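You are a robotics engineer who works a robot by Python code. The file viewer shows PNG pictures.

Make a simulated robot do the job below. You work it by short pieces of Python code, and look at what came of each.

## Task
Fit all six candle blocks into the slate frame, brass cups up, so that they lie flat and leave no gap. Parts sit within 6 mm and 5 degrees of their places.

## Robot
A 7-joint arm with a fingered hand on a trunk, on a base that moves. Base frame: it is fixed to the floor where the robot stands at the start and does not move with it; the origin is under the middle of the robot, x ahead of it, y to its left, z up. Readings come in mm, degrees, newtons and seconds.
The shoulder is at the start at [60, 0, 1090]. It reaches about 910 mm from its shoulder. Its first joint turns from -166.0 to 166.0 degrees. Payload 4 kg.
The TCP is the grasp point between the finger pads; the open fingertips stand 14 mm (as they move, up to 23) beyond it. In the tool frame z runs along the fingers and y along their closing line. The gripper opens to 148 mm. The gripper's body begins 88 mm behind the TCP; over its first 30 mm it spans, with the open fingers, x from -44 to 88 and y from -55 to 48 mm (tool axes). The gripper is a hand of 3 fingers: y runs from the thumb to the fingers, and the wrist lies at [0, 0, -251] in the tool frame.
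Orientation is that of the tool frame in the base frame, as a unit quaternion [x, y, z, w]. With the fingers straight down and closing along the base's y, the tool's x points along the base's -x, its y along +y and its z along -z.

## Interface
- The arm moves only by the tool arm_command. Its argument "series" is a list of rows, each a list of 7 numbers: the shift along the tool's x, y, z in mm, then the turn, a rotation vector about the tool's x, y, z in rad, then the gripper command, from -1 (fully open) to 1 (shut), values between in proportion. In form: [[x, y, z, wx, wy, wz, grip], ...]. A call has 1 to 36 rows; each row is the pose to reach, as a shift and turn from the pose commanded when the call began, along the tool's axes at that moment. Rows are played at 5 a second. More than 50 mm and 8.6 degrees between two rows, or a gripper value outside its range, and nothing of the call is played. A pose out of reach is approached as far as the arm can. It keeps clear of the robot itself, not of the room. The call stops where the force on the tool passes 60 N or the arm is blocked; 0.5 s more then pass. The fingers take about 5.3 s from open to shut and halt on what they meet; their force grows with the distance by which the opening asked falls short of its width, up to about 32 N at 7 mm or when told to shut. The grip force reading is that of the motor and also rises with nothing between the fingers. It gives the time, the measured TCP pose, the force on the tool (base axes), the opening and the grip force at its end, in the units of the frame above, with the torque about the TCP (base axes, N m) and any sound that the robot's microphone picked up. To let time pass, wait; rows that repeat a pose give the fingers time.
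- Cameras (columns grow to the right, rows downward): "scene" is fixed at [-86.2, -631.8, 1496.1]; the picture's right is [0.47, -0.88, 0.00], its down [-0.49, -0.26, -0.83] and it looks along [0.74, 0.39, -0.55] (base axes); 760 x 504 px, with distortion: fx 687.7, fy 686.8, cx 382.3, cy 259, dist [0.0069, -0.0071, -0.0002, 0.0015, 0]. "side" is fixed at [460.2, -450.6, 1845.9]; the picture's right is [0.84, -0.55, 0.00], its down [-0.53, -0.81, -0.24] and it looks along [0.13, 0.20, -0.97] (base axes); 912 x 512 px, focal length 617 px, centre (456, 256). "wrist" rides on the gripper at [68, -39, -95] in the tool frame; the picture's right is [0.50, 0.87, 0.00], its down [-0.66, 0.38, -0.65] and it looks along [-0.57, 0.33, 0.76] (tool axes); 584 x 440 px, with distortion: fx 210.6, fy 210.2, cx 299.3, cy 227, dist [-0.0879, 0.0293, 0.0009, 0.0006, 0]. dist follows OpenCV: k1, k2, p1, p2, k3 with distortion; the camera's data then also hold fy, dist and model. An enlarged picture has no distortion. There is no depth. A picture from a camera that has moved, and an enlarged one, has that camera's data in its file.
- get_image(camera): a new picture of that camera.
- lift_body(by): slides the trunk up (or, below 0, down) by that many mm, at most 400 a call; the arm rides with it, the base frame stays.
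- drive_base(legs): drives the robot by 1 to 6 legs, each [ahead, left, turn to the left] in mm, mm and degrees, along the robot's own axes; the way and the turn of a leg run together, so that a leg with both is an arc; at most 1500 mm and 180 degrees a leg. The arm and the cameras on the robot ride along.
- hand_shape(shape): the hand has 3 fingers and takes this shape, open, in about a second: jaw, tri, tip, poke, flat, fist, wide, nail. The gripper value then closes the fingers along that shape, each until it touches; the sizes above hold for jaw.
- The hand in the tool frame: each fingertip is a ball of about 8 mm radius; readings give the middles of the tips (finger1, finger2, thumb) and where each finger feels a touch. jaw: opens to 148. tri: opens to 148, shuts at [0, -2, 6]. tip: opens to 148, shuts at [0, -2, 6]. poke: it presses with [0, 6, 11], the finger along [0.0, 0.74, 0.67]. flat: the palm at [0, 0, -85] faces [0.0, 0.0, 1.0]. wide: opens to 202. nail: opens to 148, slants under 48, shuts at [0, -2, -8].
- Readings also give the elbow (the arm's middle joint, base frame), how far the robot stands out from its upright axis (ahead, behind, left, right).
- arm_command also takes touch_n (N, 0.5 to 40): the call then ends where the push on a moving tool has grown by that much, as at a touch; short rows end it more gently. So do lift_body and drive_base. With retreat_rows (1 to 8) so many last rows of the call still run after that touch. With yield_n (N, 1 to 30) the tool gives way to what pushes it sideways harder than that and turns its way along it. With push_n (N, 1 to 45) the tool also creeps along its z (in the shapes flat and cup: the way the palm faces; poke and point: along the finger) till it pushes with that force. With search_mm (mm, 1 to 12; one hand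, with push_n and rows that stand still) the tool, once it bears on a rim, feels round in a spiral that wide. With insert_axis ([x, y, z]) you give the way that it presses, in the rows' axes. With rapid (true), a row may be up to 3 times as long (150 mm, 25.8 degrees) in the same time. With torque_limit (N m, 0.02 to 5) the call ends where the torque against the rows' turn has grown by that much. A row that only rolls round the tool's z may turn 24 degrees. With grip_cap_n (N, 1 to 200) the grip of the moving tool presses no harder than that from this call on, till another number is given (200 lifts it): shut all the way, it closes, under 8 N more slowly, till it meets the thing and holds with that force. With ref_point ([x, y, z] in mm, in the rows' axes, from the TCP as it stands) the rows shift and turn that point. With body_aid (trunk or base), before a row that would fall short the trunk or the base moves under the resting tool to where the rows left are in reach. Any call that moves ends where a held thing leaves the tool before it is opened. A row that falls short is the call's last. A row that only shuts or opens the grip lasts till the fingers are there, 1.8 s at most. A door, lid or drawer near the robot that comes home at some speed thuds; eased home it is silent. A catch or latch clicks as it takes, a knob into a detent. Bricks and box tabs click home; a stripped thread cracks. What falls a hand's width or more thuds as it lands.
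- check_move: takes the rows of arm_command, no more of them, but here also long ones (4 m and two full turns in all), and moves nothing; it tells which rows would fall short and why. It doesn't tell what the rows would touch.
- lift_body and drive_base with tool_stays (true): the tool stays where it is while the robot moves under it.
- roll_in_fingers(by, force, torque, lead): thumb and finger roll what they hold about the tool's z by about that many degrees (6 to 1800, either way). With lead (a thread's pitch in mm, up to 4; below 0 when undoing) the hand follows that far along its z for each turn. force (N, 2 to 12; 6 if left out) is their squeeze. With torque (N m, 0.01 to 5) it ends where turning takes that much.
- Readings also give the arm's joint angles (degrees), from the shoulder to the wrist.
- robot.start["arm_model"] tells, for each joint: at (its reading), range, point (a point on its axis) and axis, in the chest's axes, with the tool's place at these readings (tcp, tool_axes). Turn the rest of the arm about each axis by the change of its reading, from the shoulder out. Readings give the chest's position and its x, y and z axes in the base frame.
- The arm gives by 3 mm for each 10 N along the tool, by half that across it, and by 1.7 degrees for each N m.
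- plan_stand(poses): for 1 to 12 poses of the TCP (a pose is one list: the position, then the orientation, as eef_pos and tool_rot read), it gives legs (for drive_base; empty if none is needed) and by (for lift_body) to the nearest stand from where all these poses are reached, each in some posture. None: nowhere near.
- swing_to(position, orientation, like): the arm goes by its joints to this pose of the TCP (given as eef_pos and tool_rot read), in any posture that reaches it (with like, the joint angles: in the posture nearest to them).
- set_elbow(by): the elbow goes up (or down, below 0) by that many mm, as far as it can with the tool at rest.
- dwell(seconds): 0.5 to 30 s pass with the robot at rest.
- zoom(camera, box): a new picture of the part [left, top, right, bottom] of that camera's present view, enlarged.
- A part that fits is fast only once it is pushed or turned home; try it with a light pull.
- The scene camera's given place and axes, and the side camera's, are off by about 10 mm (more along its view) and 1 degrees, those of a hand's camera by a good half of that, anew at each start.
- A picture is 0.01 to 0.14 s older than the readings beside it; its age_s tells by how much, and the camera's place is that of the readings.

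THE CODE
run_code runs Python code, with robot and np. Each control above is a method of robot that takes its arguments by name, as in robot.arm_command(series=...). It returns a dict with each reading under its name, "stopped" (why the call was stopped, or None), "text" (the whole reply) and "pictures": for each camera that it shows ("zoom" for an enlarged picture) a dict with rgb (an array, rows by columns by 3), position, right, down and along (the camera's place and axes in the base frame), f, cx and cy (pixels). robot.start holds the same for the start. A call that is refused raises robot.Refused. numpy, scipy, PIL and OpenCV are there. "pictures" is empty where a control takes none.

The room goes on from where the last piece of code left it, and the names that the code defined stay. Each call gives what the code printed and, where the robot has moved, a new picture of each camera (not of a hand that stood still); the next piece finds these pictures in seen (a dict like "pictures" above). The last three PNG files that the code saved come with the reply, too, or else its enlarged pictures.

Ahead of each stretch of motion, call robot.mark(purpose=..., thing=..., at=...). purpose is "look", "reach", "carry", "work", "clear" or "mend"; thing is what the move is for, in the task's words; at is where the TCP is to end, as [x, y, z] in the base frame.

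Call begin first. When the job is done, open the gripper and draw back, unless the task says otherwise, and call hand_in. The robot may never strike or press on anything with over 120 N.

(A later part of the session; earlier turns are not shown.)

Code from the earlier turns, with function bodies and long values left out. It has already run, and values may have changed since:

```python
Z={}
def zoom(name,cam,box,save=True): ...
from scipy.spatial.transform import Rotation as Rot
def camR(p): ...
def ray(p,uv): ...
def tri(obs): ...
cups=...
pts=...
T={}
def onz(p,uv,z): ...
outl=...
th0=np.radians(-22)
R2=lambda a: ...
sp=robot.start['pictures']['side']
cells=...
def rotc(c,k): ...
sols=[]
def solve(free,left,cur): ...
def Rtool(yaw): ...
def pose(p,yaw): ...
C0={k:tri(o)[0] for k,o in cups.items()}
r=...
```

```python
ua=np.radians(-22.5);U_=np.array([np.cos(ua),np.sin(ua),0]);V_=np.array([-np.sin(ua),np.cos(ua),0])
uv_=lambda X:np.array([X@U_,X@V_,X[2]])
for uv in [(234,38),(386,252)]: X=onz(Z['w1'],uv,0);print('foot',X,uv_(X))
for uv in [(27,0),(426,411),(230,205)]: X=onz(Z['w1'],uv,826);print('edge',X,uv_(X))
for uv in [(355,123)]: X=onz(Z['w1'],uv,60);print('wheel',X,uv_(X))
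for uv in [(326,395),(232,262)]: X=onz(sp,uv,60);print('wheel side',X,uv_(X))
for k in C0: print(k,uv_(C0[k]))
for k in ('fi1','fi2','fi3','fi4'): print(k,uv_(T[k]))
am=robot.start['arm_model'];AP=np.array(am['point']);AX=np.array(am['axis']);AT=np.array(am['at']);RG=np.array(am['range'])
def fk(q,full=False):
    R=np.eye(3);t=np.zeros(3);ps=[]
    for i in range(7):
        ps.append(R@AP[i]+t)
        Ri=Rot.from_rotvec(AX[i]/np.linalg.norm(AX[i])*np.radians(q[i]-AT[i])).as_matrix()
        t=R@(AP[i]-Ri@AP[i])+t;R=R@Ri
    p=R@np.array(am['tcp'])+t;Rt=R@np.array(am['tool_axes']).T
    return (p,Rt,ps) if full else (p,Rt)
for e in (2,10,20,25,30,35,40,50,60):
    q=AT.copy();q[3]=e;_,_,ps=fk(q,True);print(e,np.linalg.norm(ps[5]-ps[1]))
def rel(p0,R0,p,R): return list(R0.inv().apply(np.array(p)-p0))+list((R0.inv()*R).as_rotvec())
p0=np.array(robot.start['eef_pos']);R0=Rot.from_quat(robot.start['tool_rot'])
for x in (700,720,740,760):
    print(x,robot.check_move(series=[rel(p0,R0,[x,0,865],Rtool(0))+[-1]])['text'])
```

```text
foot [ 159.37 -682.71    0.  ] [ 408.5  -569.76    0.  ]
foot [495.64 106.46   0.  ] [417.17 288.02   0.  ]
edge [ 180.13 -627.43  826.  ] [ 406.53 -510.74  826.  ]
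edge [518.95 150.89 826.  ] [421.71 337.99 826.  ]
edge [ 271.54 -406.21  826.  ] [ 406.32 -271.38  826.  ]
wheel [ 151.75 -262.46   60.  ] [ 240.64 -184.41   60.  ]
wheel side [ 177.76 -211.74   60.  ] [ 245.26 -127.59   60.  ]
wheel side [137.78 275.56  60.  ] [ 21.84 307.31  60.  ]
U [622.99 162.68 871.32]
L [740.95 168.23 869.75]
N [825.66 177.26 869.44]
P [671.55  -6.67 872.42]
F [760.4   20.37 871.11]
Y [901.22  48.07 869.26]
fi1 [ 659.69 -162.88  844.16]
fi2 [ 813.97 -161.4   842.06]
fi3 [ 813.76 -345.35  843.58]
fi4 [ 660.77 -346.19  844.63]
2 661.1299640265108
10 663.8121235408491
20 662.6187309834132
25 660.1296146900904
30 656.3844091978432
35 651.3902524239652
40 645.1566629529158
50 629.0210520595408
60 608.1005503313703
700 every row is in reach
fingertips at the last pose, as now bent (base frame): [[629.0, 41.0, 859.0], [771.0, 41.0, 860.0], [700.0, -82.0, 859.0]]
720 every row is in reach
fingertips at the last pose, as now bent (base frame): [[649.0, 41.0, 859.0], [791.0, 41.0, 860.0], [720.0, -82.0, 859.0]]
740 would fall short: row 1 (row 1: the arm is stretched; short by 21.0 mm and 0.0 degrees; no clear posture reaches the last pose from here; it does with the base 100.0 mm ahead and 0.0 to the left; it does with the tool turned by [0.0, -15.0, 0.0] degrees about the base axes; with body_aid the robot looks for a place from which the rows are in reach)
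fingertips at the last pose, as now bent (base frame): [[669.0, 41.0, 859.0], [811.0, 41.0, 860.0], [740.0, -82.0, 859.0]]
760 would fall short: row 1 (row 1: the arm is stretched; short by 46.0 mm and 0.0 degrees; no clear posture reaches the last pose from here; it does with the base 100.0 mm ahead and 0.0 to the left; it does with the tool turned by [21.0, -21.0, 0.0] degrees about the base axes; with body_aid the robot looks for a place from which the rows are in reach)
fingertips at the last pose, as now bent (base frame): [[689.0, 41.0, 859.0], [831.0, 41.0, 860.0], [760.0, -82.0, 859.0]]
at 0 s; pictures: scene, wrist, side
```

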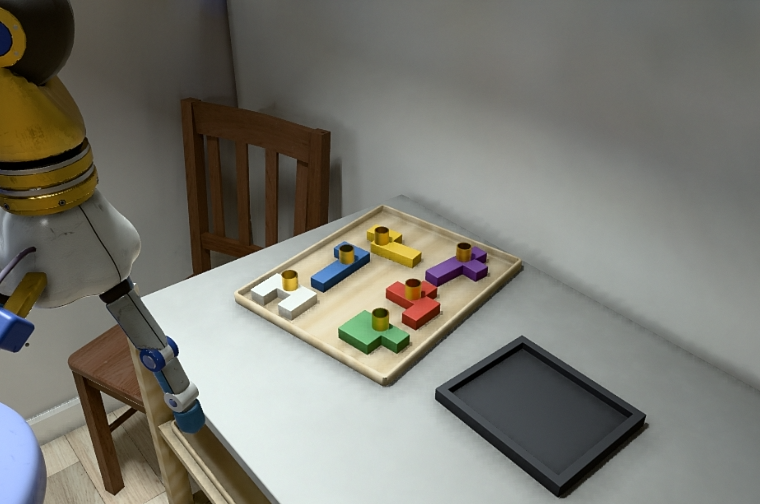

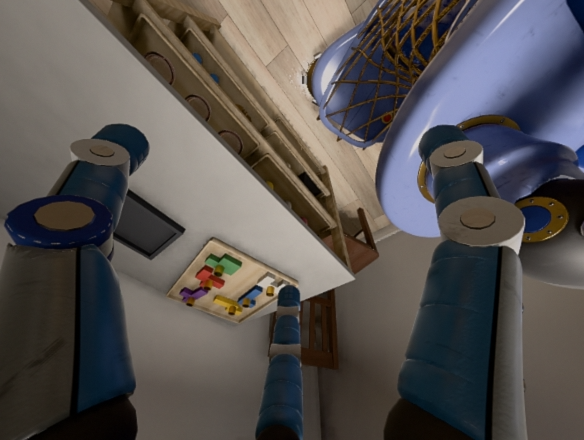

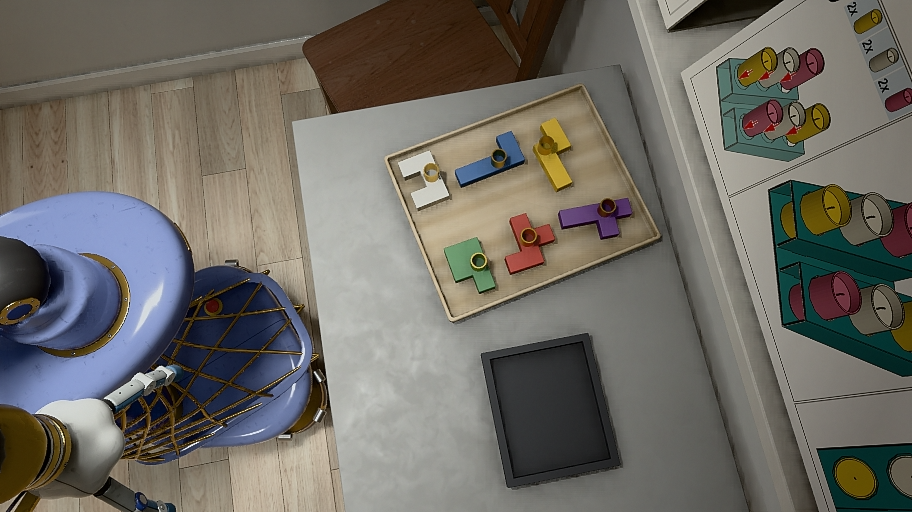

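```python
src=r'''
import numpy as np, cv2
from scipy.spatial.transform import Rotation as Rot
from scipy.optimize import least_squares
from scipy.ndimage import map_coordinates, gaussian_filter
from PIL import Image
cells={'U':[(0,1),(-1,1),(0,0),(0,-1),(-1,-1)],'L':[(-2,0),(-1,0),(0,0),(1,0),(1,1)],'N':[(1,1),(1,0),(0,0),(0,-1),(0,-2)],
'P':[(-1,1),(0,1),(-1,0),(0,0),(0,-1)],'F':[(0,1),(0,0),(1,0),(0,-1),(-1,-1)],'Y':[(-2,0),(-1,0),(0,0),(1,0),(0,-1)]}
def camR(p):
    M=np.array([p['right'],p['down'],p['along']]).T
    u,s,vt=np.linalg.svd(M); return u@vt
def outline(cs):
    S=set(cs);E={}
    for x,y in cs:
        if (x,y-1) not in S:E[(x-.5,y-.5)]=(x+.5,y-.5)
        if (x+1,y) not in S:E[(x+.5,y-.5)]=(x+.5,y+.5)
        if (x,y+1) not in S:E[(x+.5,y+.5)]=(x-.5,y+.5)
        if (x-1,y) not in S:E[(x-.5,y+.5)]=(x-.5,y-.5)
    a=min(E);L=[a]
    while E[L[-1]]!=a:L.append(E[L[-1]])
    L=np.array(L);d1=L-np.roll(L,1,0);d2=np.roll(L,-1,0)-L
    k=np.abs(d1-d2).sum(1)>0
    n=lambda d:np.c_[d[:,1],-d[:,0]]
    return L[k],(n(d1)+n(d2))[k]
OUT={k:outline(c) for k,c in cells.items()}
def poly(k,c=30,s=.5): return OUT[k][0]*c-OUT[k][1]*s
# shape vector D: 0 cell,1 shrink,2 h,3 cup ro,4 cup h,5 bevel,6 cup ri,7 W/2,8 H/2,9 wall,10 depth,11 frame height,12 frame bevel
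ND=13
def Rp(v): return (Rot.from_rotvec(np.radians([v[3],v[4],0]))*Rot.from_euler('z',v[5],degrees=True)).as_matrix()
def campose(V,im):
    R=im['R'];p=np.array(im['position'],float)
    for key in im['corr']:
        c=V[key];p=p+R@c[:3];R=R@Rot.from_rotvec(np.radians(c[3:6])).as_matrix()
    return p,R
def proj(V,im,X):
    p,R=campose(V,im);Y=(np.atleast_2d(X)-p)@R
    return np.c_[Y[:,0]/Y[:,2]*im['f']+im['cx'],Y[:,1]/Y[:,2]*im['f']+im['cy']],Y[:,2]
def samples(k,D,cl,step=3.):
    """piece origin: cup axis on the block's top face; frame origin: middle, on its top face"""
    A=[];Tn=[];Nn=[];K=[]
    ez=np.array([0,0,1.])
    def add(M,t,n1,n2,kind,bev,inner=False):
        X=M@D;v=cl-X;v/=np.linalg.norm(v);a,b=n1@v,n2@v
        if a<0 and b<0:return
        if a>0 and b>0:
            if not inner or min(a,b)<.12:return
            n=(n1+n2)/2**.5;M=M.copy();M[:,bev]+=n-n1-n2;A.append(M);Tn.append(t);Nn.append(n1-n2);K.append(kind+'i');return
        n=np.cross(t,v);n/=np.linalg.norm(n)
        if n@(n1+n2)<0:n=-n
        M=M.copy();M[:,bev]+=n-n1-n2;A.append(M);Tn.append(t);Nn.append(n);K.append(kind)
    if k=='R':
        sg=np.array([(-1,-1),(1,-1),(1,1),(-1,1)],float)
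        for i in range(4):
            a,b=sg[i],sg[(i+1)%4];t=np.r_[(b-a)/2,0];n=np.array([t[1],-t[0],0])
            for f in np.linspace(.03,.97,int(150/step)):
                q=a+(b-a)*f;M=np.zeros((3,ND));M[0,7]=q[0];M[1,8]=q[1]
                add(M,t,-n,ez,'fin',12,True)
                M=M.copy();M[:2,9]=q;add(M,t,n,ez,'fout',12,True)
        return np.array(A),np.array(Tn),np.array(Nn),np.array(K)
    P,N=OUT[k];m=len(P)
    for i in range(m):
        j=(i+1)%m;d=P[j]-P[i];Ln=np.linalg.norm(d);t=np.r_[d/Ln,0];n=np.array([t[1],-t[0],0])
        e=3/(Ln*30)
        for f in np.linspace(e,1-e,int(Ln*30/step)):
            M=np.zeros((3,ND));M[:2,0]=P[i]+d*f;M[:2,1]=-(N[i]*(1-f)+N[j]*f)
            add(M,t,n,ez,'top',5,True)
            M=M.copy();M[2,2]=-1;add(M,t,n,-ez,'bot',5)
        d2=P[(j+1)%m]-P[j];t2=np.r_[d2/np.linalg.norm(d2),0]
        if np.cross(t,t2)[2]>0:
            for f in np.linspace(.2,.8,4):
                M=np.zeros((3,ND));M[:2,0]=P[j];M[:2,1]=-N[j];M[2,2]=-f
                add(M,ez,n,np.array([t2[1],-t2[0],0]),'ver',5)
    for a in np.radians(np.arange(0,360,8)):
        n=np.array([np.cos(a),np.sin(a),0]);t=np.array([-n[1],n[0],0])
        M=np.zeros((3,ND));M[:,3]=n;M[2,4]=1
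        A.append(M);Tn.append(t);Nn.append(n);K.append('cup' if n@(cl-M@D)<0 else 'cupi')
        M=np.zeros((3,ND));M[:,6]=n;M[2,4]=1
        A.append(M);Tn.append(t);Nn.append(-n);K.append('cin')
    r=np.hypot(*cl[:2])
    if r>3*D[3]:
        for s in (-1,1):
            a=np.arctan2(cl[1],cl[0])+s*np.arccos(D[3]/r);n=np.array([np.cos(a),np.sin(a),0])
            for f in np.linspace(.15,.85,6):
                M=np.zeros((3,ND));M[:,3]=n;M[2,4]=f;A.append(M);Tn.append(ez);Nn.append(n);K.append('cupv')
    return np.array(A),np.array(Tn),np.array(Nn),np.array(K)
def boxes(k,D):
    if k=='R':
        w,h,t=D[7],D[8],D[9];z=-D[11]
        return [((-w-t,-h-t,z),(-w,h+t,0)),((w,-h-t,z),(w+t,h+t,0)),((-w-t,-h-t,z),(w+t,-h,0)),((-w-t,h,z),(w+t,h+t,0))]
    B=[];c=D[0];e=c/2-D[1];S=set(cells[k])
    for x,y in S:
        for dx,dy in((1,0),(0,1)):
            if (x+dx,y+dy) in S:B.append(((x*c-e,y*c-e,-D[2]),((x+dx)*c+e,(y+dy)*c+e,0)))
    return B
def occluded(V,im,X):
    D=V['D'];p,_=campose(V,im);occ=np.zeros(len(X),bool)
    for k,key in im['objs'].items():
        v=V[key];R=Rp(v);x=(X-v[:3])@R;c=(p-v[:3])@R;d=c-x;d/=np.linalg.norm(d,axis=1)[:,None];d[np.abs(d)<1e-9]=1e-9
        for lo,hi in boxes(k,D):
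            t1=(np.array(lo)-x)/d;t2=(np.array(hi)-x)/d
            a=np.minimum(t1,t2).max(1);b=np.maximum(t1,t2).min(1);occ|=(b>np.maximum(a,3))
        if k!='R':
            aa=(d[:,:2]**2).sum(1);bb=(d[:,:2]*x[:,:2]).sum(1);cc=(x[:,:2]**2).sum(1)-D[3]**2;di=bb*bb-aa*cc;s=np.sqrt(np.maximum(di,0))
            t1=(0-x[:,2])/d[:,2];t2=(D[4]-x[:,2])/d[:,2]
            a=np.maximum((-bb-s)/aa,np.minimum(t1,t2));b=np.minimum((-bb+s)/aa,np.maximum(t1,t2));occ|=(di>0)&(b>np.maximum(a,3))
    for c,r in im.get('balls',[]):
        d=p-X;L=np.linalg.norm(d,axis=1);d=d/L[:,None];t=np.clip(((c-X)*d).sum(1),0,L);occ|=np.linalg.norm(X+d*t[:,None]-c,axis=1)<r
    return occ
HUE={'L':(212,16,.35),'N':(47,12,.6),'P':(125,35,.2),'F':(4,14,.45),'Y':(278,28,.3),'C':(42,40,.4)}
def colok(k,rgb):
    h=cv2.cvtColor(np.float32(rgb/255.)[None],cv2.COLOR_RGB2HSV)[0]
    if k=='U':return (h[:,1]<.42)&(h[:,2]>.12)
    if k=='R':return (h[:,2]<.42)&((h[:,1]<.4)|(h[:,2]<.1))
    a,w,s=HUE[k];return (np.abs((h[:,0]-a+180)%360-180)<w)&(h[:,1]>s)
WK={'top':1,'topi':.4,'bot':.5,'ver':1,'cup':1,'cupi':.4,'cin':.4,'cupv':1,'fin':1,'fini':1,'fout':1,'fouti':.5}
def measure(V,im,win=2.,only=None):
    if 'G' not in im:
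        im['F']=im['rgb'].astype(np.float32);im['G']=gaussian_filter(np.sqrt(im['F']+8)*16,(.7,.7,0))
    D=V['D'];p,_=campose(V,im);H,W=im['G'].shape[:2];out=[]
    for k,key in im['objs'].items():
        if only and k not in only:continue
        if 'use' in im and k not in im['use']:continue
        v=V[key];R=Rp(v);A,T,N,K=samples(k,D,(p-v[:3])@R)
        X=(A@D)@R.T+v[:3];T=T@R.T;N=N@R.T
        uv,z=proj(V,im,X);t=proj(V,im,X+T*.1)[0]-uv;tl=np.linalg.norm(t,axis=1);t/=tl[:,None];n=np.c_[t[:,1],-t[:,0]]
        n*=np.sign(((proj(V,im,X+N*.1)[0]-uv)*n).sum(1))[:,None]
        sc=im['f']/np.maximum(z,1)
        ok=(z>30)&(uv[:,0]>6)&(uv[:,0]<W-7)&(uv[:,1]>6)&(uv[:,1]<H-7)&(tl/.1/sc>.3)
        if ok.sum()<6:continue
        ok&=~occluded(V,im,X+N*.7+T)&~occluded(V,im,X+N*.7-T)
        if ok.sum()<6:continue
        A,uv,t,n,sc,K=A[ok],uv[ok],t[ok],n[ok],sc[ok],K[ok]
        iscup=np.array([q[0]=='c' for q in K])
        w=np.maximum(win*sc,2.);s=np.linspace(-1,1,61)[None]*w[:,None]
        pr=0
        for o in(-1,-.5,0,.5,1):
            q=uv[:,None]+n[:,None]*s[...,None]+(t*(o*sc*np.where(iscup,.6,1.2))[:,None])[:,None]
            f=lambda q:np.stack([map_coordinates(im['G'][...,c],[q[...,1],q[...,0]],order=1,mode='nearest') for c in range(3)],-1)
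            pr=pr+(f(q+n[:,None]*.6)-f(q-n[:,None]*.6))/6
        m=pr.mean(-1,keepdims=True);g=np.sqrt(m[...,0]**2+(0 if k=='R' else 2)*((pr-m)**2).sum(-1))
        pk=(g[:,1:-1]>=g[:,:-2])&(g[:,1:-1]>g[:,2:]);sco=pk*g[:,1:-1]*np.exp(-.5*(s[:,1:-1]/w[:,None]/.7)**2)
        i=sco.argmax(1)+1;r=np.arange(len(i));a,b,c=g[r,i-1],g[r,i],g[r,i+1]
        off=s[r,i]+np.clip(.5*(a-c)/np.minimum(a-2*b+c,-1e-6),-1,1)*w/30
        q=uv+n*off[:,None];qi=q-n*np.where(iscup,np.maximum(.6*sc,1),np.maximum(1.0*sc,2.5))[:,None]
        rgb=np.stack([map_coordinates(im['F'][...,c],[qi[:,1],qi[:,0]],order=1,mode='nearest') for c in range(3)],-1)
        good=(sco.max(1)>0)&(b>(1.2 if k=='R' else 2.5))&np.where(iscup,colok('C',rgb),colok(k,rgb))
        if good.sum()<6:continue
        sig=np.hypot(.5,.12*sc)
        out.append(dict(im=im,k=k,key=key,A=A[good],q=q[good],n=n[good],w=(np.array([WK[x] for x in K])/sig)[good],K=K[good],sc=sc[good]))
    return out
def eres(V,m):
    v=V[m['key']];X=(m['A']@V['D'])@Rp(v).T+v[:3]
    return ((proj(V,m['im'],X)[0]-m['q'])*m['n']).sum(1)
def gn(V,free,terms,iters=6):
    """terms: (keys, fn(V)->res, robust)"""
    idx={};n=0
    for k in free:idx[k]=n;n+=len(V[k])
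    for it in range(iters):
        Hh=np.eye(n)*1e-6;g=np.zeros(n)
        for keys,fn,rob in terms:
            ks=[k for k in dict.fromkeys(keys) if k in idx]
            if not ks:continue
            r=fn(V);J=[];I=[]
            for k in ks:
                for j in range(len(V[k])):
                    V[k][j]+=1e-4;J.append((fn(V)-r)/1e-4);V[k][j]-=1e-4;I.append(idx[k]+j)
            J=np.array(J).T;w=rob/(1+r**2) if rob else np.ones(len(r))
            Hh[np.ix_(I,I)]+=J.T@(J*w[:,None]);g[I]+=J.T@(w*r)
        d=-np.linalg.solve(Hh,g)
        for k in free:V[k]+=d[idx[k]:idx[k]+len(V[k])]
        if np.abs(d).max()<.005:break
    sd=np.sqrt(np.diag(np.linalg.inv(Hh)))
    return {k:sd[idx[k]:idx[k]+len(V[k])] for k in free}
def eterm(m): return (['D',m['key']]+m['im']['corr'],lambda V:eres(V,m)*m['w'],.2)
def prior(key,mu,sd):
    mu=np.array(mu,float);sd=np.array(sd,float);return ([key],lambda V:(V[key]-mu)/sd,0)
def overlay(V,im,name,ms=None,S=2,gam=1):
    I=cv2.resize(np.uint8(255*(im['rgb']/255.)**gam),None,fx=S,fy=S,interpolation=cv2.INTER_CUBIC);p,_=campose(V,im)
    for k,key in im['objs'].items():
        v=V[key];R=Rp(v);A,T,N,K=samples(k,V['D'],(p-v[:3])@R);X=(A@V['D'])@R.T+v[:3];uv,z=proj(V,im,X)
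        for q in uv[(z>30)&~occluded(V,im,X+N@R.T*.7)&(np.abs(uv)<3000).all(1)]:cv2.circle(I,tuple(int(round(x)) for x in (q+.5)*S-.5),1,(0,255,255),-1)
    for m in ms or []:
        if m['im'] is im:
            for q in m['q']:cv2.circle(I,tuple(int(round(x)) for x in (q+.5)*S-.5),1,(255,0,255),-1)
    Image.fromarray(I).save(name+'.png')
'''
open('fit.py','w').write(src);exec(src)
V={'D':np.array([30,.5,19,13,23.5,1,11.2,76.5,91.5,12,12,18,.3]),'side':np.zeros(6),'scene':np.zeros(6),'wrist':np.zeros(6)}
yaw0=dict(U=-10,L=-10.6,N=-7.7,P=-13,F=-14.7,Y=-22.1)
for k in cells: V[k+'0']=np.array([*C0[k][:2],847,0,0,yaw0[k]])
V['R0']=np.array([*np.mean([T['fi%d'%i] for i in (1,2,3,4)],0),0,0,-22.3])
objs={k:k+'0' for k in list(cells)+['R']}
camof=lambda n:'side' if n in('z1','z2','s1','s2','h2') else 'wrist' if n[0]=='w' else 'scene'
for n,p in Z.items(): p['R']=camR(p);p['corr']=[camof(n)];p['objs']=dict(objs)
def pterm(n,key,loc,uv,sd=1.5):
    im=Z[n];return (['D',key]+im['corr'],lambda V:(proj(V,im,Rp(V[key])@np.array(loc(V['D']))+V[key][:3])[0][0]-uv)/sd,1)
pt=[]
wc=dict(U=(487,326),L=(419,359),N=(379,380),P=(342,270),F=(310,311),Y=(257,359))
for k,o in cups.items():
    for n,uv in o+[('w0',wc[k])]: pt.append(pterm(n,k+'0',lambda D:[0,0,D[4]],uv))
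for i,(a,b) in enumerate([(-1,1),(1,1),(1,-1),(-1,-1)]):
    for n,uv in pts['fi%d'%(i+1)]: pt.append(pterm(n,'R0',lambda D,a=a,b=b:[a*D[7],b*D[8],0],uv))
    for n,uv in pts['fo%d'%(i+1)]+([('w0',(145,234))] if i==1 else [('w0',(242,158))] if i==0 else []): pt.append(pterm(n,'R0',lambda D,a=a,b=b:[a*(D[7]+D[9]),b*(D[8]+D[9]),0],uv))
D0=V['D'].copy()
V['zt']=np.array([847.])
def flat(key): return ([key],lambda V:V[key][3:5]/.03,0)
base=[prior('D',D0,[.5,.5,2,1,2,.3,1,2,2,2,1,1,.2]),prior('side',[0]*6,[7,7,12,.7,.7,.7]),prior('scene',[0]*6,[7,7,12,.7,.7,.7]),prior('wrist',[0]*6,[4,4,6,.4,.4,.4]),flat('R0')]
for k in cells: base+=[flat(k+'0'),([k+'0','zt'],lambda V,k=k:(V[k+'0'][2:3]-V['zt'])/.05,0)]
sd=gn(V,list(V),base+pt+[prior(k+'0',V[k+'0'],[99,99,99,9,9,.1]) for k in cells],30)
for k in V: print(k,V[k],sd[k])
ims=[Z[n] for n in ('s1','s2','z2','c1','c2','c3','w0')]
for win in (3,1.5,.8):
    ms=[m for im in ims for m in measure(V,im,win)]
    sd=gn(V,list(V),base+[eterm(m) for m in ms],8)
for k in V: print(k,V[k],sd[k])
overlay(V,Z['s2'],'o1',ms);overlay(V,Z['c2'],'o2',ms);overlay(V,Z['w0'],'o3',ms)
```

```text
D [30.    0.5  19.   13.   23.55  1.   11.2  75.63 90.77 11.4  12.   18.    0.3 ] [0.5  0.5  2.   1.   2.   0.3  1.   0.9  1.02 0.31 1.   1.   0.2 ]
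side [-1.14  1.36 -1.37 -0.16 -0.17  0.29] [5.88 5.56 6.88 0.34 0.4  0.34]
scene [  5.11  -4.1  -10.46   0.13   0.71  -0.05] [4.81 4.44 6.3  0.17 0.3  0.23]
wrist [ 1.63 -0.53  4.86  0.17  0.26 -0.07] [3.59 3.55 5.02 0.28 0.31 0.29]
U0 [ 632.81 -104.03  865.67    0.     -0.    -10.  ] [7.86 5.93 7.6  0.03 0.03 0.1 ]
L0 [ 740.99 -144.93  865.67    0.     -0.    -10.6 ] [8.91 5.95 7.6  0.03 0.03 0.1 ]
N0 [ 820.74 -169.41  865.67    0.     -0.     -7.7 ] [9.79 6.05 7.6  0.03 0.03 0.1 ]
P0 [ 612.61 -275.9   865.67    0.     -0.    -13.  ] [7.44 4.95 7.6  0.03 0.03 0.1 ]
F0 [ 702.96 -285.85  865.67    0.     -0.    -14.7 ] [8.33 5.16 7.6  0.03 0.03 0.1 ]
Y0 [ 839.94 -315.27  865.67    0.     -0.    -22.1 ] [9.87 5.53 7.6  0.03 0.03 0.1 ]
R0 [ 577.52 -526.15  859.65    0.     -0.    -22.72] [7.13 4.97 7.49 0.03 0.03 0.34]
zt [865.67] [7.6]
D [30.01  0.6  19.25 12.72 24.43  0.65 10.85 75.8  90.73 11.69 12.   18.    0.27] [0.25 0.06 0.22 0.11 0.22 0.2  0.11 0.64 0.77 0.14 1.   1.   0.18]
side [-0.48  7.07 -3.47  0.25 -0.11  0.12] [4.27 4.2  5.91 0.08 0.11 0.29]
scene [  5.74  -5.52 -10.06   0.17   0.7   -0.14] [3.62 3.42 5.53 0.04 0.25 0.16]
wrist [ 2.79  0.36  6.44  0.16  0.11 -0.24] [3.23 3.29 4.73 0.05 0.2  0.22]
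U0 [ 634.26 -103.65  866.04    0.     -0.    -10.59] [5.78 4.83 5.83 0.03 0.03 0.31]
L0 [ 743.19 -144.24  866.04    0.     -0.01  -10.88] [6.42 5.   5.83 0.03 0.03 0.3 ]
N0 [ 823.34 -168.52  866.02   -0.     -0.     -7.62] [6.95 5.19 5.83 0.03 0.03 0.31]
P0 [ 614.65 -275.58  866.05    0.     -0.    -13.45] [5.45 4.27 5.83 0.03 0.03 0.32]
F0 [ 705.39 -285.21  866.04   -0.     -0.    -14.75] [6.02 4.54 5.83 0.03 0.03 0.31]
Y0 [ 842.94 -314.52  866.04    0.     -0.    -22.16] [6.96 5.   5.83 0.03 0.03 0.31]
R0 [ 580.   -525.8   861.1     0.     -0.01  -22.44] [5.18 4.29 5.85 0.03 0.03 0.3 ]
zt [866.04] [5.83]
at 0 s; pictures: o1.png, o2.png, o3.png
```

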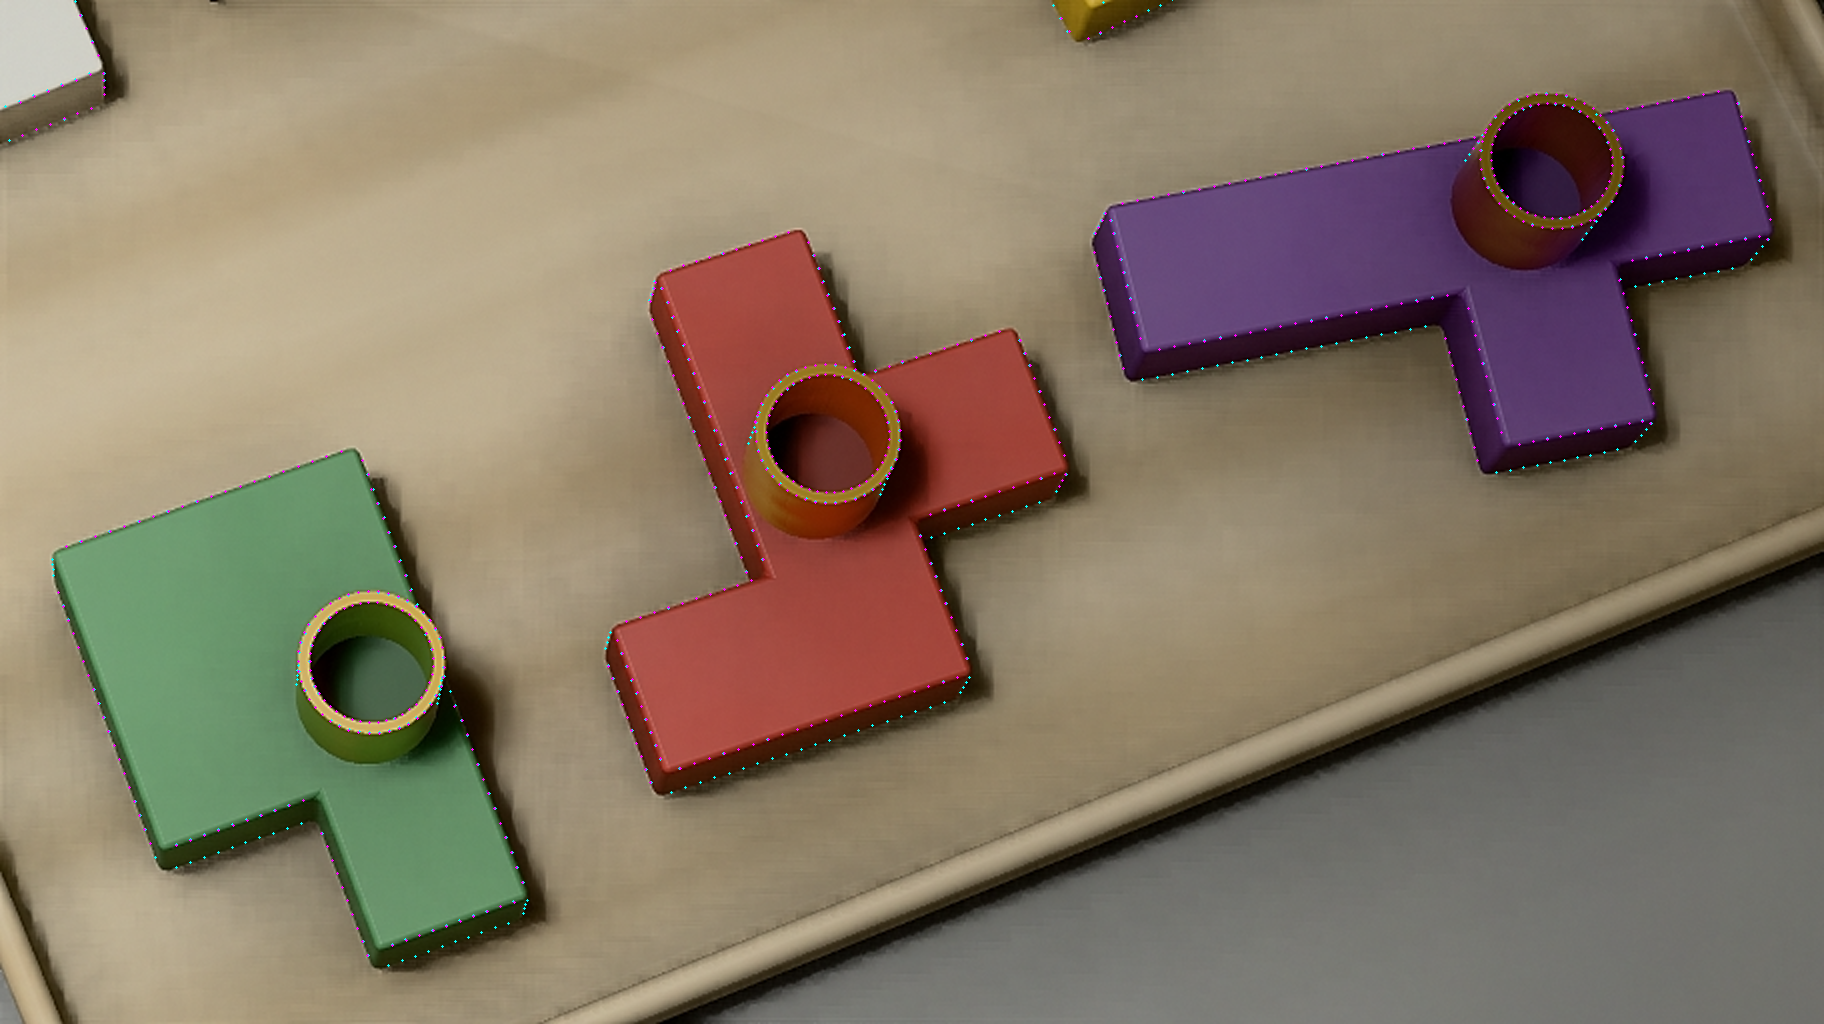

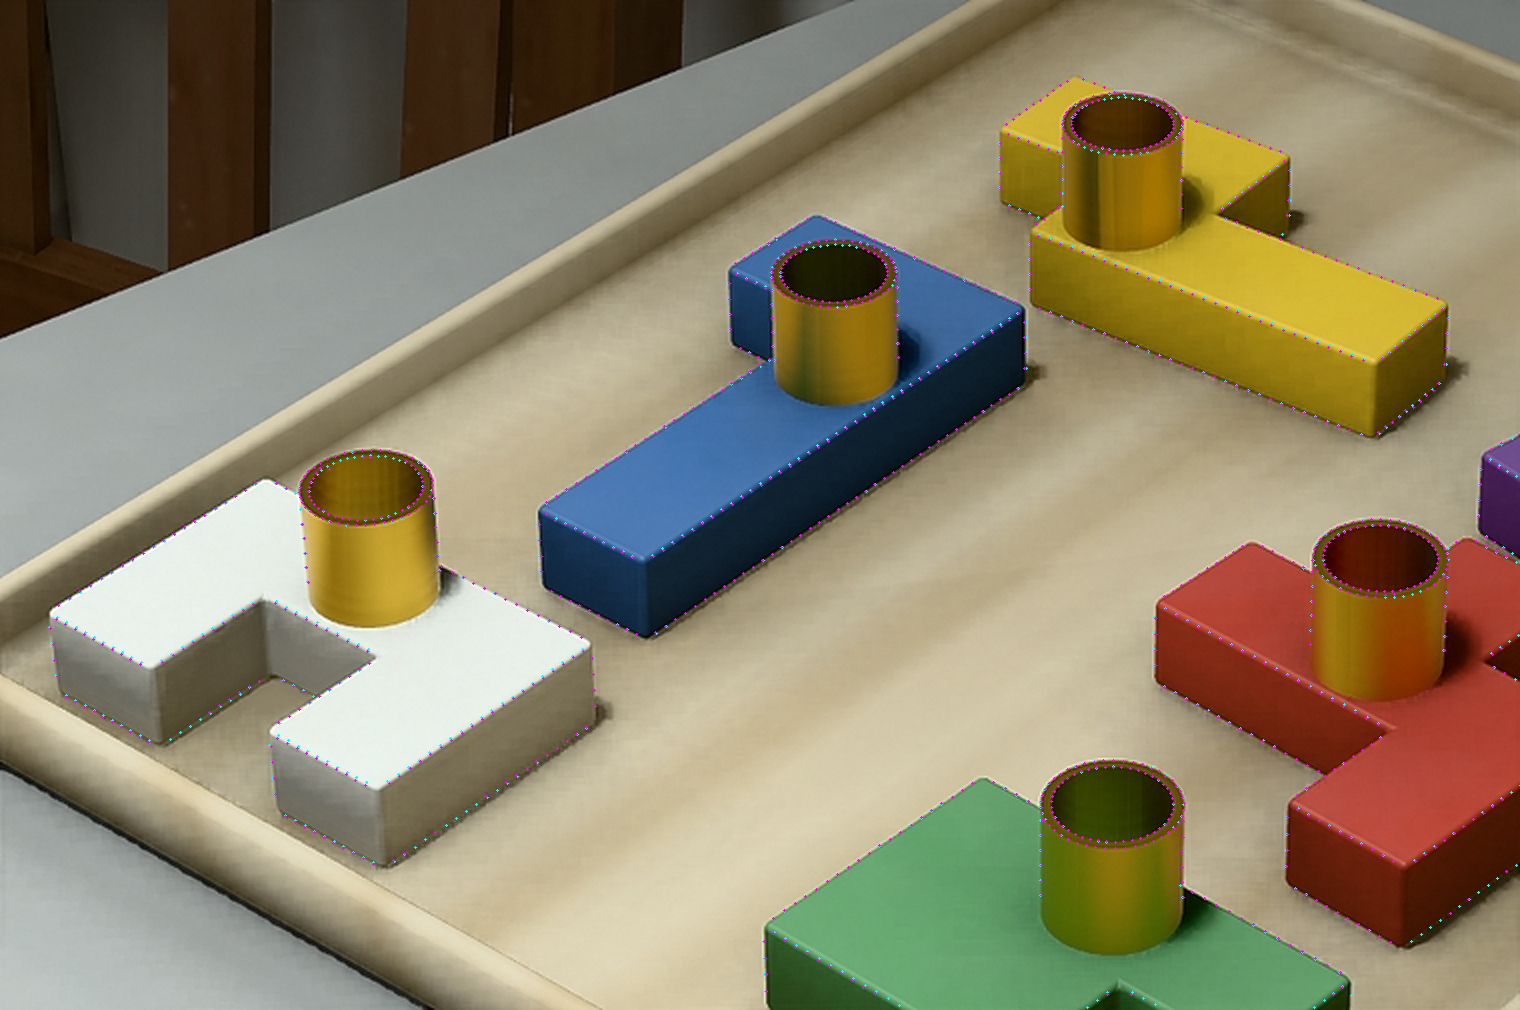

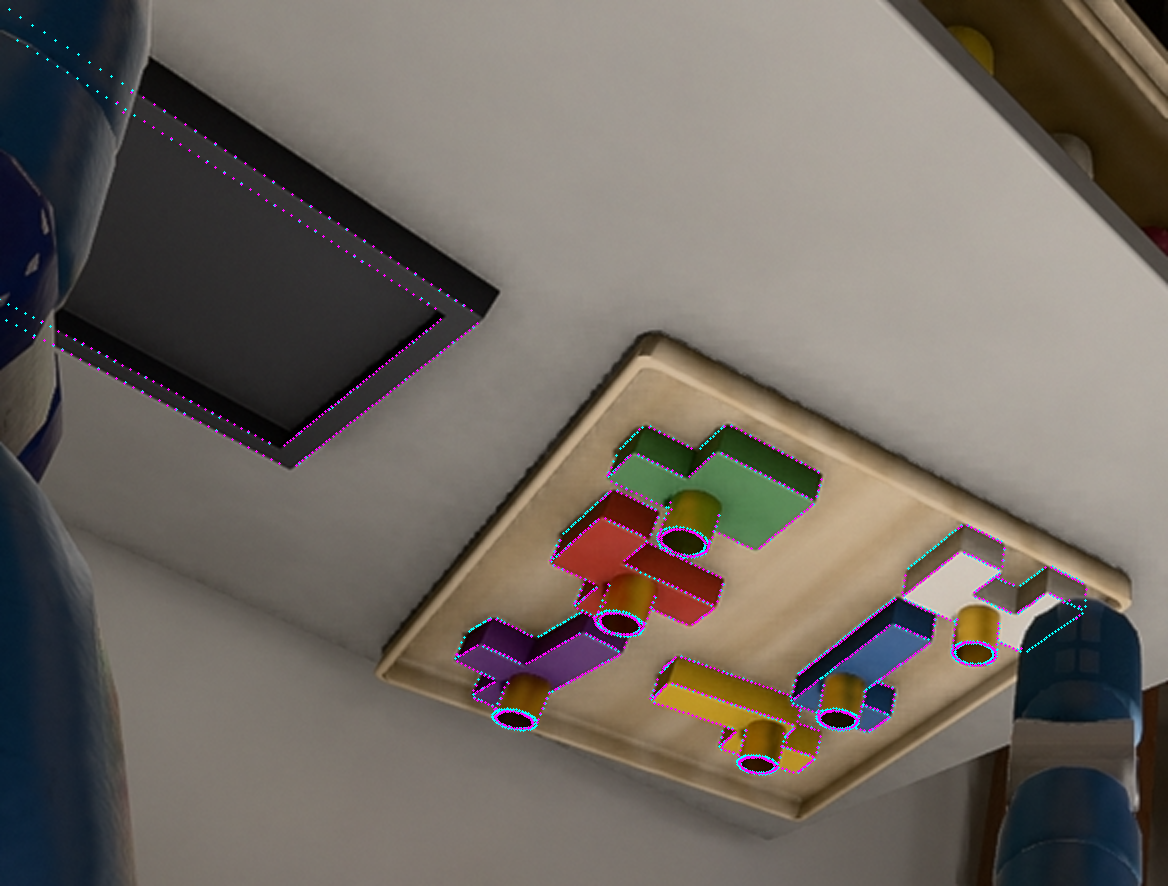

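```python
def cray(im,uv):
    p,R=campose(V,im);d=R@np.array([(uv[0]-im['cx'])/im['f'],(uv[1]-im['cy'])/im['f'],1]);return p,d/np.linalg.norm(d)
def conz(im,uv,z):
    o,d=cray(im,uv);return o+d*(z-o[2])/d[2]
sp=dict(sp);sp['R']=camR(sp);sp['corr']=['side']
tips=R0.apply(robot.start['fingertips'])+p0
print(proj(V,Z['h1'],tips)[0],proj(V,Z['h2'],tips)[0],proj(V,Z['w1'],tips)[0],proj(V,Z['w0'],tips)[0])
# frame height and depth
for h in (16,18,20): print(h,proj(V,Z['c1'],Rp(V['R0'])@[-87.5,102.4,-h]+V['R0'][:3])[0],proj(V,Z['c1'],Rp(V['R0'])@[-87.5,-102.4,-h]+V['R0'][:3])[0])
for h in (10,12,14): print(h,proj(V,Z['c1'],Rp(V['R0'])@[75.8,90.7,-h]+V['R0'][:3])[0])
zt=V['R0'][2]-17
for uv in [(234,38),(386,252)]: print('foot',uv_(conz(Z['w1'],uv,0)))
for uv in [(27,0),(426,411)]: print('edge w',uv_(conz(Z['w1'],uv,zt)))
for uv in [(444,0),(583,142)]: print('edge w0',uv_(conz(Z['w0'],uv,zt)))
for uv in [(293,121),(345,511)]: print('edge s',uv_(conz(sp,uv,zt)))
for uv in [(414,303),(583,504)]: print('edge c',uv_(conz(Z['c4'],uv,zt)))
for k in list(cells)+['R']: print(k,uv_(V[k+'0'][:3]))
for z in (200,300,400,500): print(z,conz(sp,(310,355),z),conz(sp,(268,276),z),conz(sp,(296,310),z),conz(Z['w1'],(380,170),z),conz(Z['w1'],(405,208),z))
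```

```text
[[-36.24 458.54]
 [267.05 238.43]
 [375.94 446.12]] [[170.76 296.76]
 [546.91  67.15]
 [520.05 495.67]] [[558.86 220.53]
 [342.51 427.38]
 [121.26 220.97]] [[982.91 -89.27]
 [552.61 322.15]
 [112.56 -88.4 ]]
16 [[ 62.63 208.57]] [[417.13 493.01]]
18 [[ 62.42 211.68]] [[416.39 496.24]]
20 [[ 62.2  214.78]] [[415.64 499.46]]
10 [[314.15  64.78]]
12 [[313.68  67.81]]
14 [[313.2   70.83]]
foot [ 408.87 -566.28    0.  ]
foot [413.34 287.76   0.  ]
edge w [ 396.81 -493.22  844.1 ]
edge w [406.45 308.08 844.1 ]
edge w0 [ 396.88 -157.66  844.1 ]
edge w0 [397.35  22.73 844.1 ]
edge s [402.32 303.87 844.1 ]
edge s [ 401.53 -355.18  844.1 ]
edge c [398.23   5.64 844.1 ]
edge c [ 398.55 -172.1   844.1 ]
U [625.65 146.96 866.04]
L [741.81 151.15 866.04]
N [825.15 159.39 866.02]
P [673.32 -19.39 866.05]
F [760.84   6.44 866.04]
Y [899.14  32.01 866.04]
R [ 737.06 -263.82  861.1 ]
200 [ 212.55 -115.02  200.  ] [223.15 134.12 200.  ] [240.91  10.25 200.  ] [ 207.32 -136.08  200.  ] [260.3    3.94 200.  ]
300 [ 227.3  -135.76  300.  ] [237.25  98.25 300.  ] [253.94 -18.1  300.  ] [ 195.16 -153.52  300.  ] [243.09 -26.87 300.  ]
400 [ 242.06 -156.51  400.  ] [251.36  62.39 400.  ] [266.97 -46.45 400.  ] [ 183.   -170.97  400.  ] [225.88 -57.68 400.  ]
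500 [ 256.81 -177.25  500.  ] [265.47  26.52 500.  ] [280.  -74.8 500. ] [ 170.84 -188.42  500.  ] [208.66 -88.48 500.  ]
at 0 s; pictures: none, as the robot has not moved
```

```python
overlay(V,Z['c1'],'o1',ms,gam=.6);overlay(V,Z['z2'],'o2',ms,gam=.6)
def report(ms):
    for m in ms:
        r=eres(V,m)/m['sc'];n=[n for n in Z if Z[n] is m['im']][0]
        print(n,m['key'],len(r),'med|r| mm %.2f'%np.median(abs(r)),'inl %.2f'%(abs(r)<.4).mean(),end=' | ')
    print()
report(ms)
```

```text
s1 U0 247 med|r| mm 0.07 inl 0.98 | s1 L0 275 med|r| mm 0.07 inl 1.00 | s1 N0 279 med|r| mm 0.08 inl 1.00 | s1 Y0 18 med|r| mm 0.03 inl 1.00 | s2 U0 20 med|r| mm 0.05 inl 1.00 | s2 N0 7 med|r| mm 0.09 inl 1.00 | s2 P0 182 med|r| mm 0.09 inl 1.00 | s2 F0 250 med|r| mm 0.06 inl 1.00 | s2 Y0 235 med|r| mm 0.05 inl 1.00 | z2 R0 250 med|r| mm 0.05 inl 1.00 | c1 R0 400 med|r| mm 0.06 inl 1.00 | c2 U0 252 med|r| mm 0.14 inl 0.84 | c2 L0 266 med|r| mm 0.05 inl 0.97 | c2 N0 257 med|r| mm 0.10 inl 0.95 | c2 P0 157 med|r| mm 0.05 inl 0.97 | c2 F0 209 med|r| mm 0.07 inl 1.00 | c2 Y0 11 med|r| mm 0.14 inl 0.82 | c3 L0 228 med|r| mm 0.09 inl 1.00 | c3 N0 132 med|r| mm 0.14 inl 1.00 | c3 P0 220 med|r| mm 0.06 inl 0.99 | c3 F0 256 med|r| mm 0.06 inl 0.99 | c3 Y0 215 med|r| mm 0.08 inl 0.99 | c3 R0 21 med|r| mm 0.12 inl 1.00 | w0 U0 198 med|r| mm 0.40 inl 0.50 | w0 L0 230 med|r| mm 0.43 inl 0.48 | w0 N0 251 med|r| mm 0.38 inl 0.52 | w0 P0 225 med|r| mm 0.25 inl 0.67 | w0 F0 234 med|r| mm 0.33 inl 0.61 | w0 Y0 198 med|r| mm 0.46 inl 0.47 | w0 R0 237 med|r| mm 0.09 inl 0.98 |
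at 0 s; pictures: o1.png, o2.png
```

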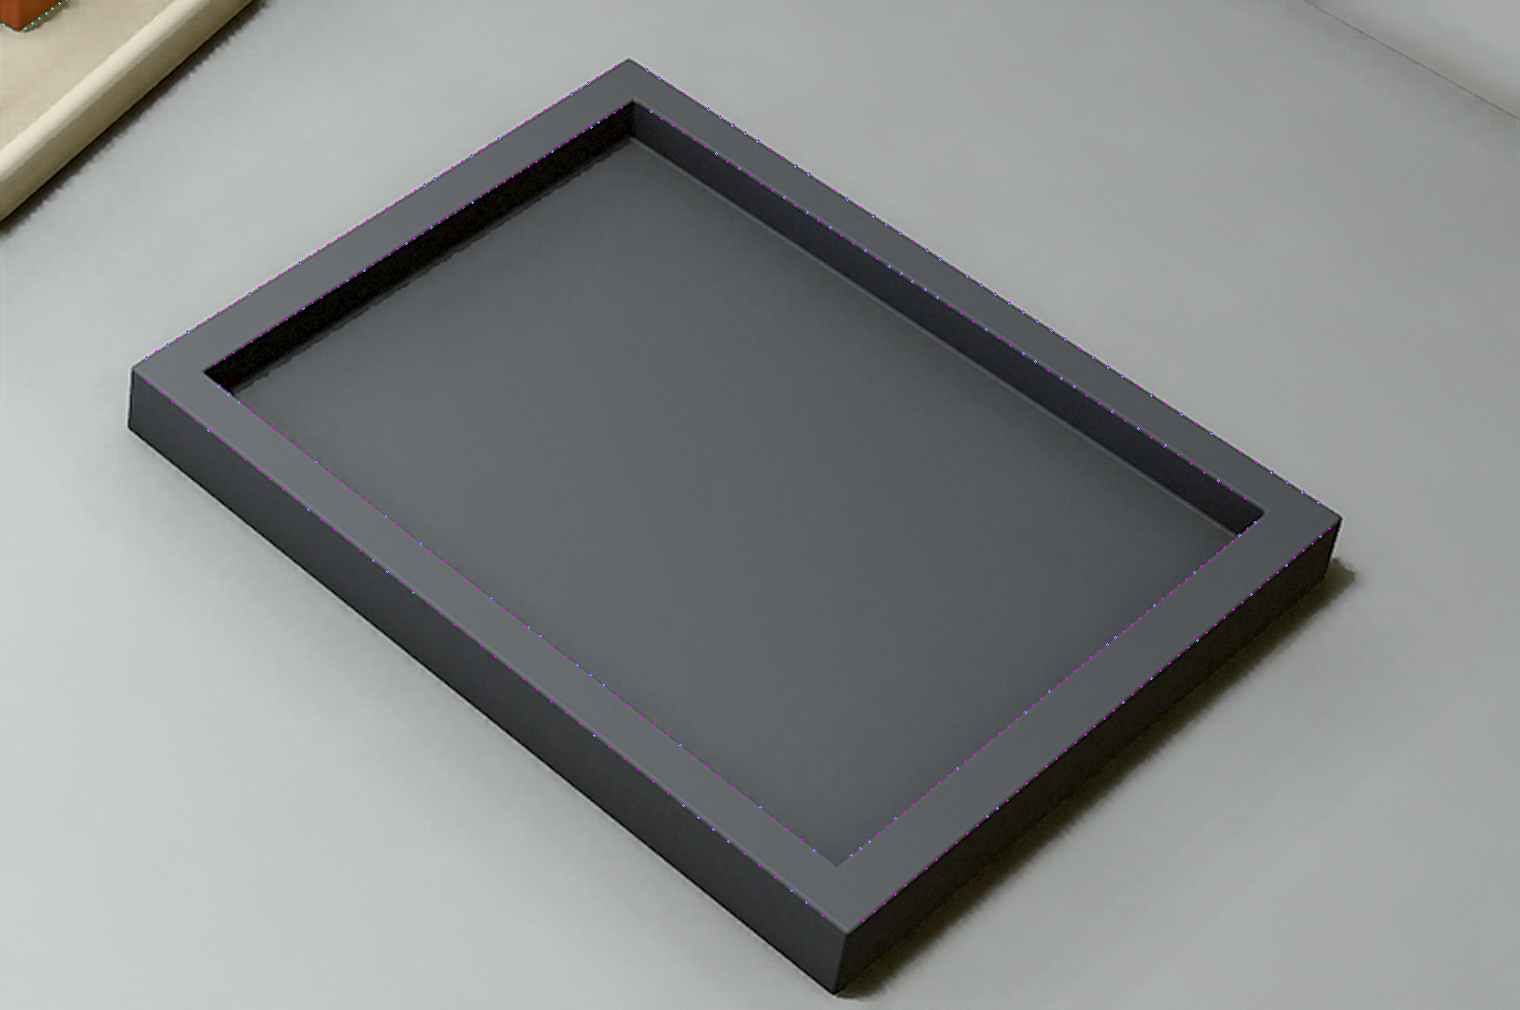

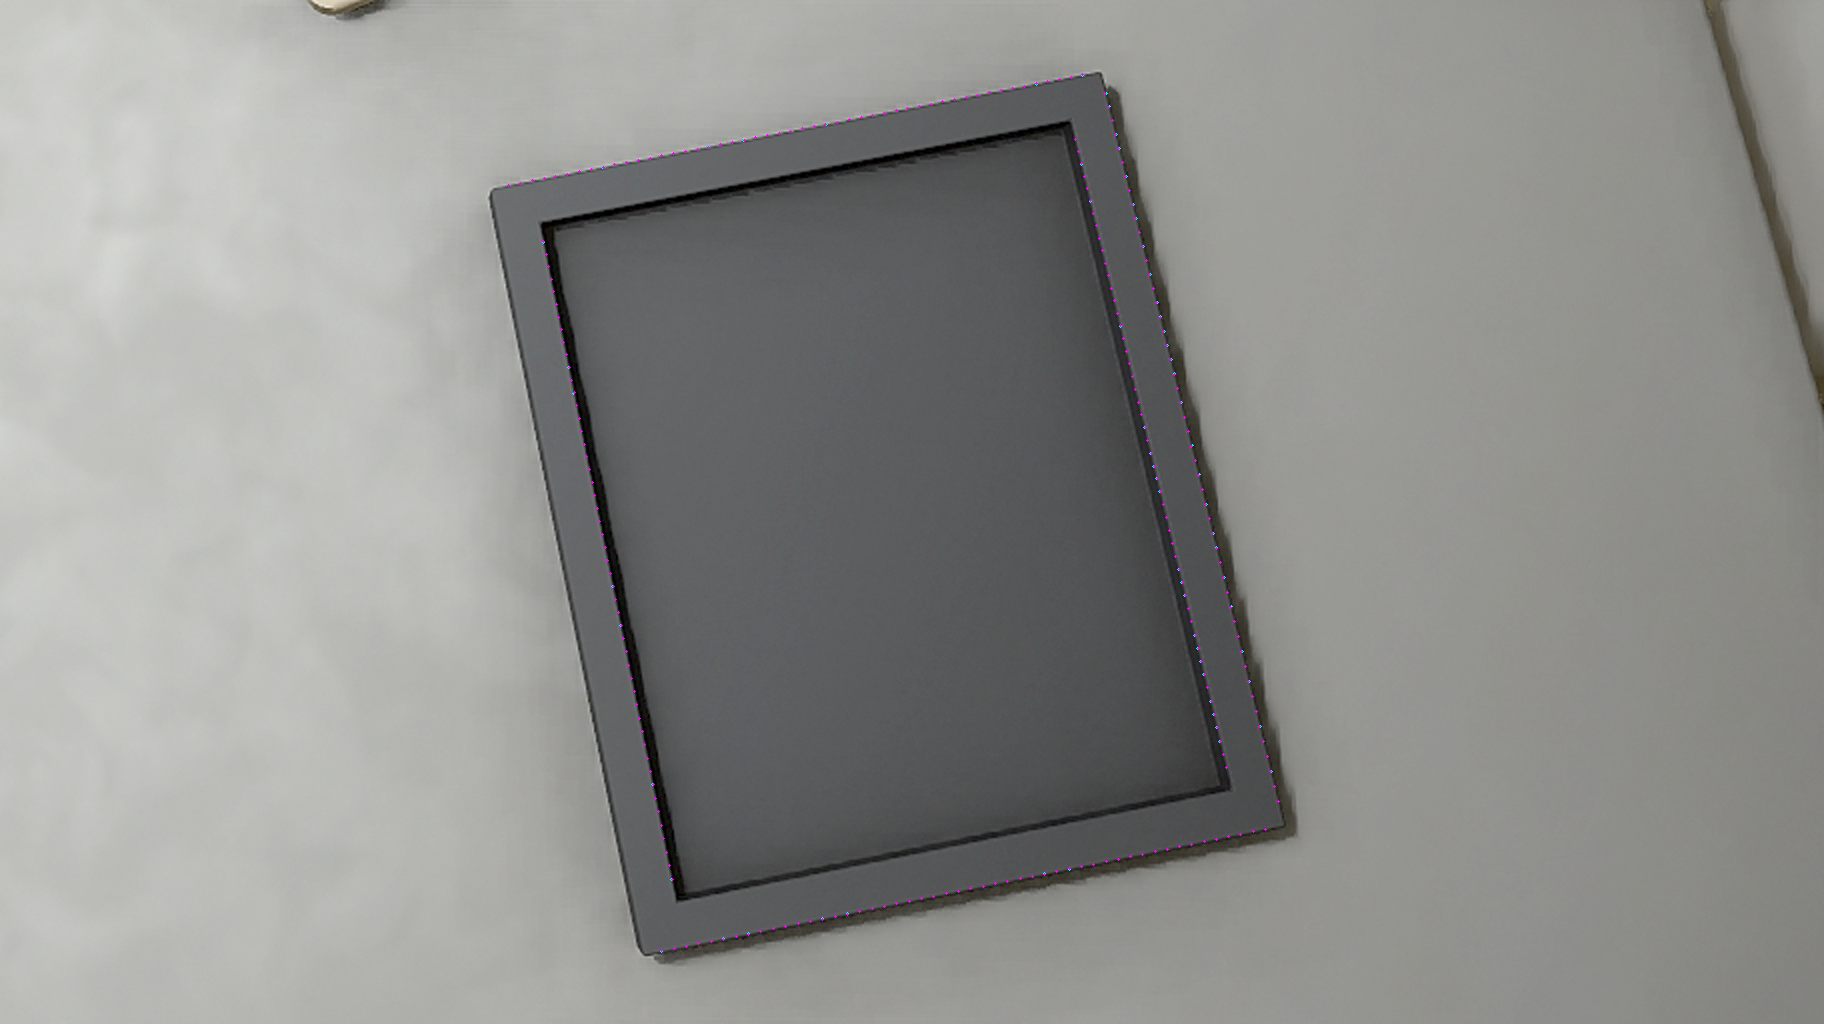

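```python
xyz=lambda u,v,z:U_*u+V_*v+np.array([0,0,z])
goal=xyz(131,-60,0)[:2];th=np.radians(-22.5)
al=R2(-th/2)@goal/(np.sin(th/2)/(th/2));print(goal,al)
e=R2(th)@p0[:2]+goal
robot.mark(purpose='reach',thing='purple candle block',at=[float(e[0]),float(e[1]),1158.])
last=robot.drive_base(legs=[[float(al[0]),float(al[1]),-22.5]]);print(last['text'])
print(uv_(np.array([*last['robot x, y, heading'][:2],0])))
```

```text
[  98.07 -105.56] [117.53 -84.95]
t: 1.8
eef_pos: [124.0, -425.1, 1158.5]
tool_rot: [0.195, 0.981, 0.0, 0.0]
force: [0.7, -0.1, 0.8]
torque: [0.01, 0.02, 0.0]
width: 147.8
gripper_force: 0.1
shape: jaw
fingertips: [[71.3, 41.0, 6.1], [-72.0, 40.2, 6.6], [-0.7, -82.4, 5.8]]
joint angles: [-9.0, -29.8, -56.7, 110.7, -24.6, 87.1, -132.5]
elbow: [-0.3, -127.2, 1390.4]
trunk travel left (down, up): [-525.0, 65.0]
robot x, y, heading: [96.1, -105.7, -22.5]
stands out: [261.0, 325.0, 308.0, 375.0]
chest position: [98.6, -106.3, 1089.9]
chest axes: [[0.9242, -0.3819, 0.0], [0.3819, 0.9242, 0.0002], [0.0, -0.0002, 1.0]]
[129.23 -60.88   0.  ]
at 2 s; pictures: scene, wrist, side
```

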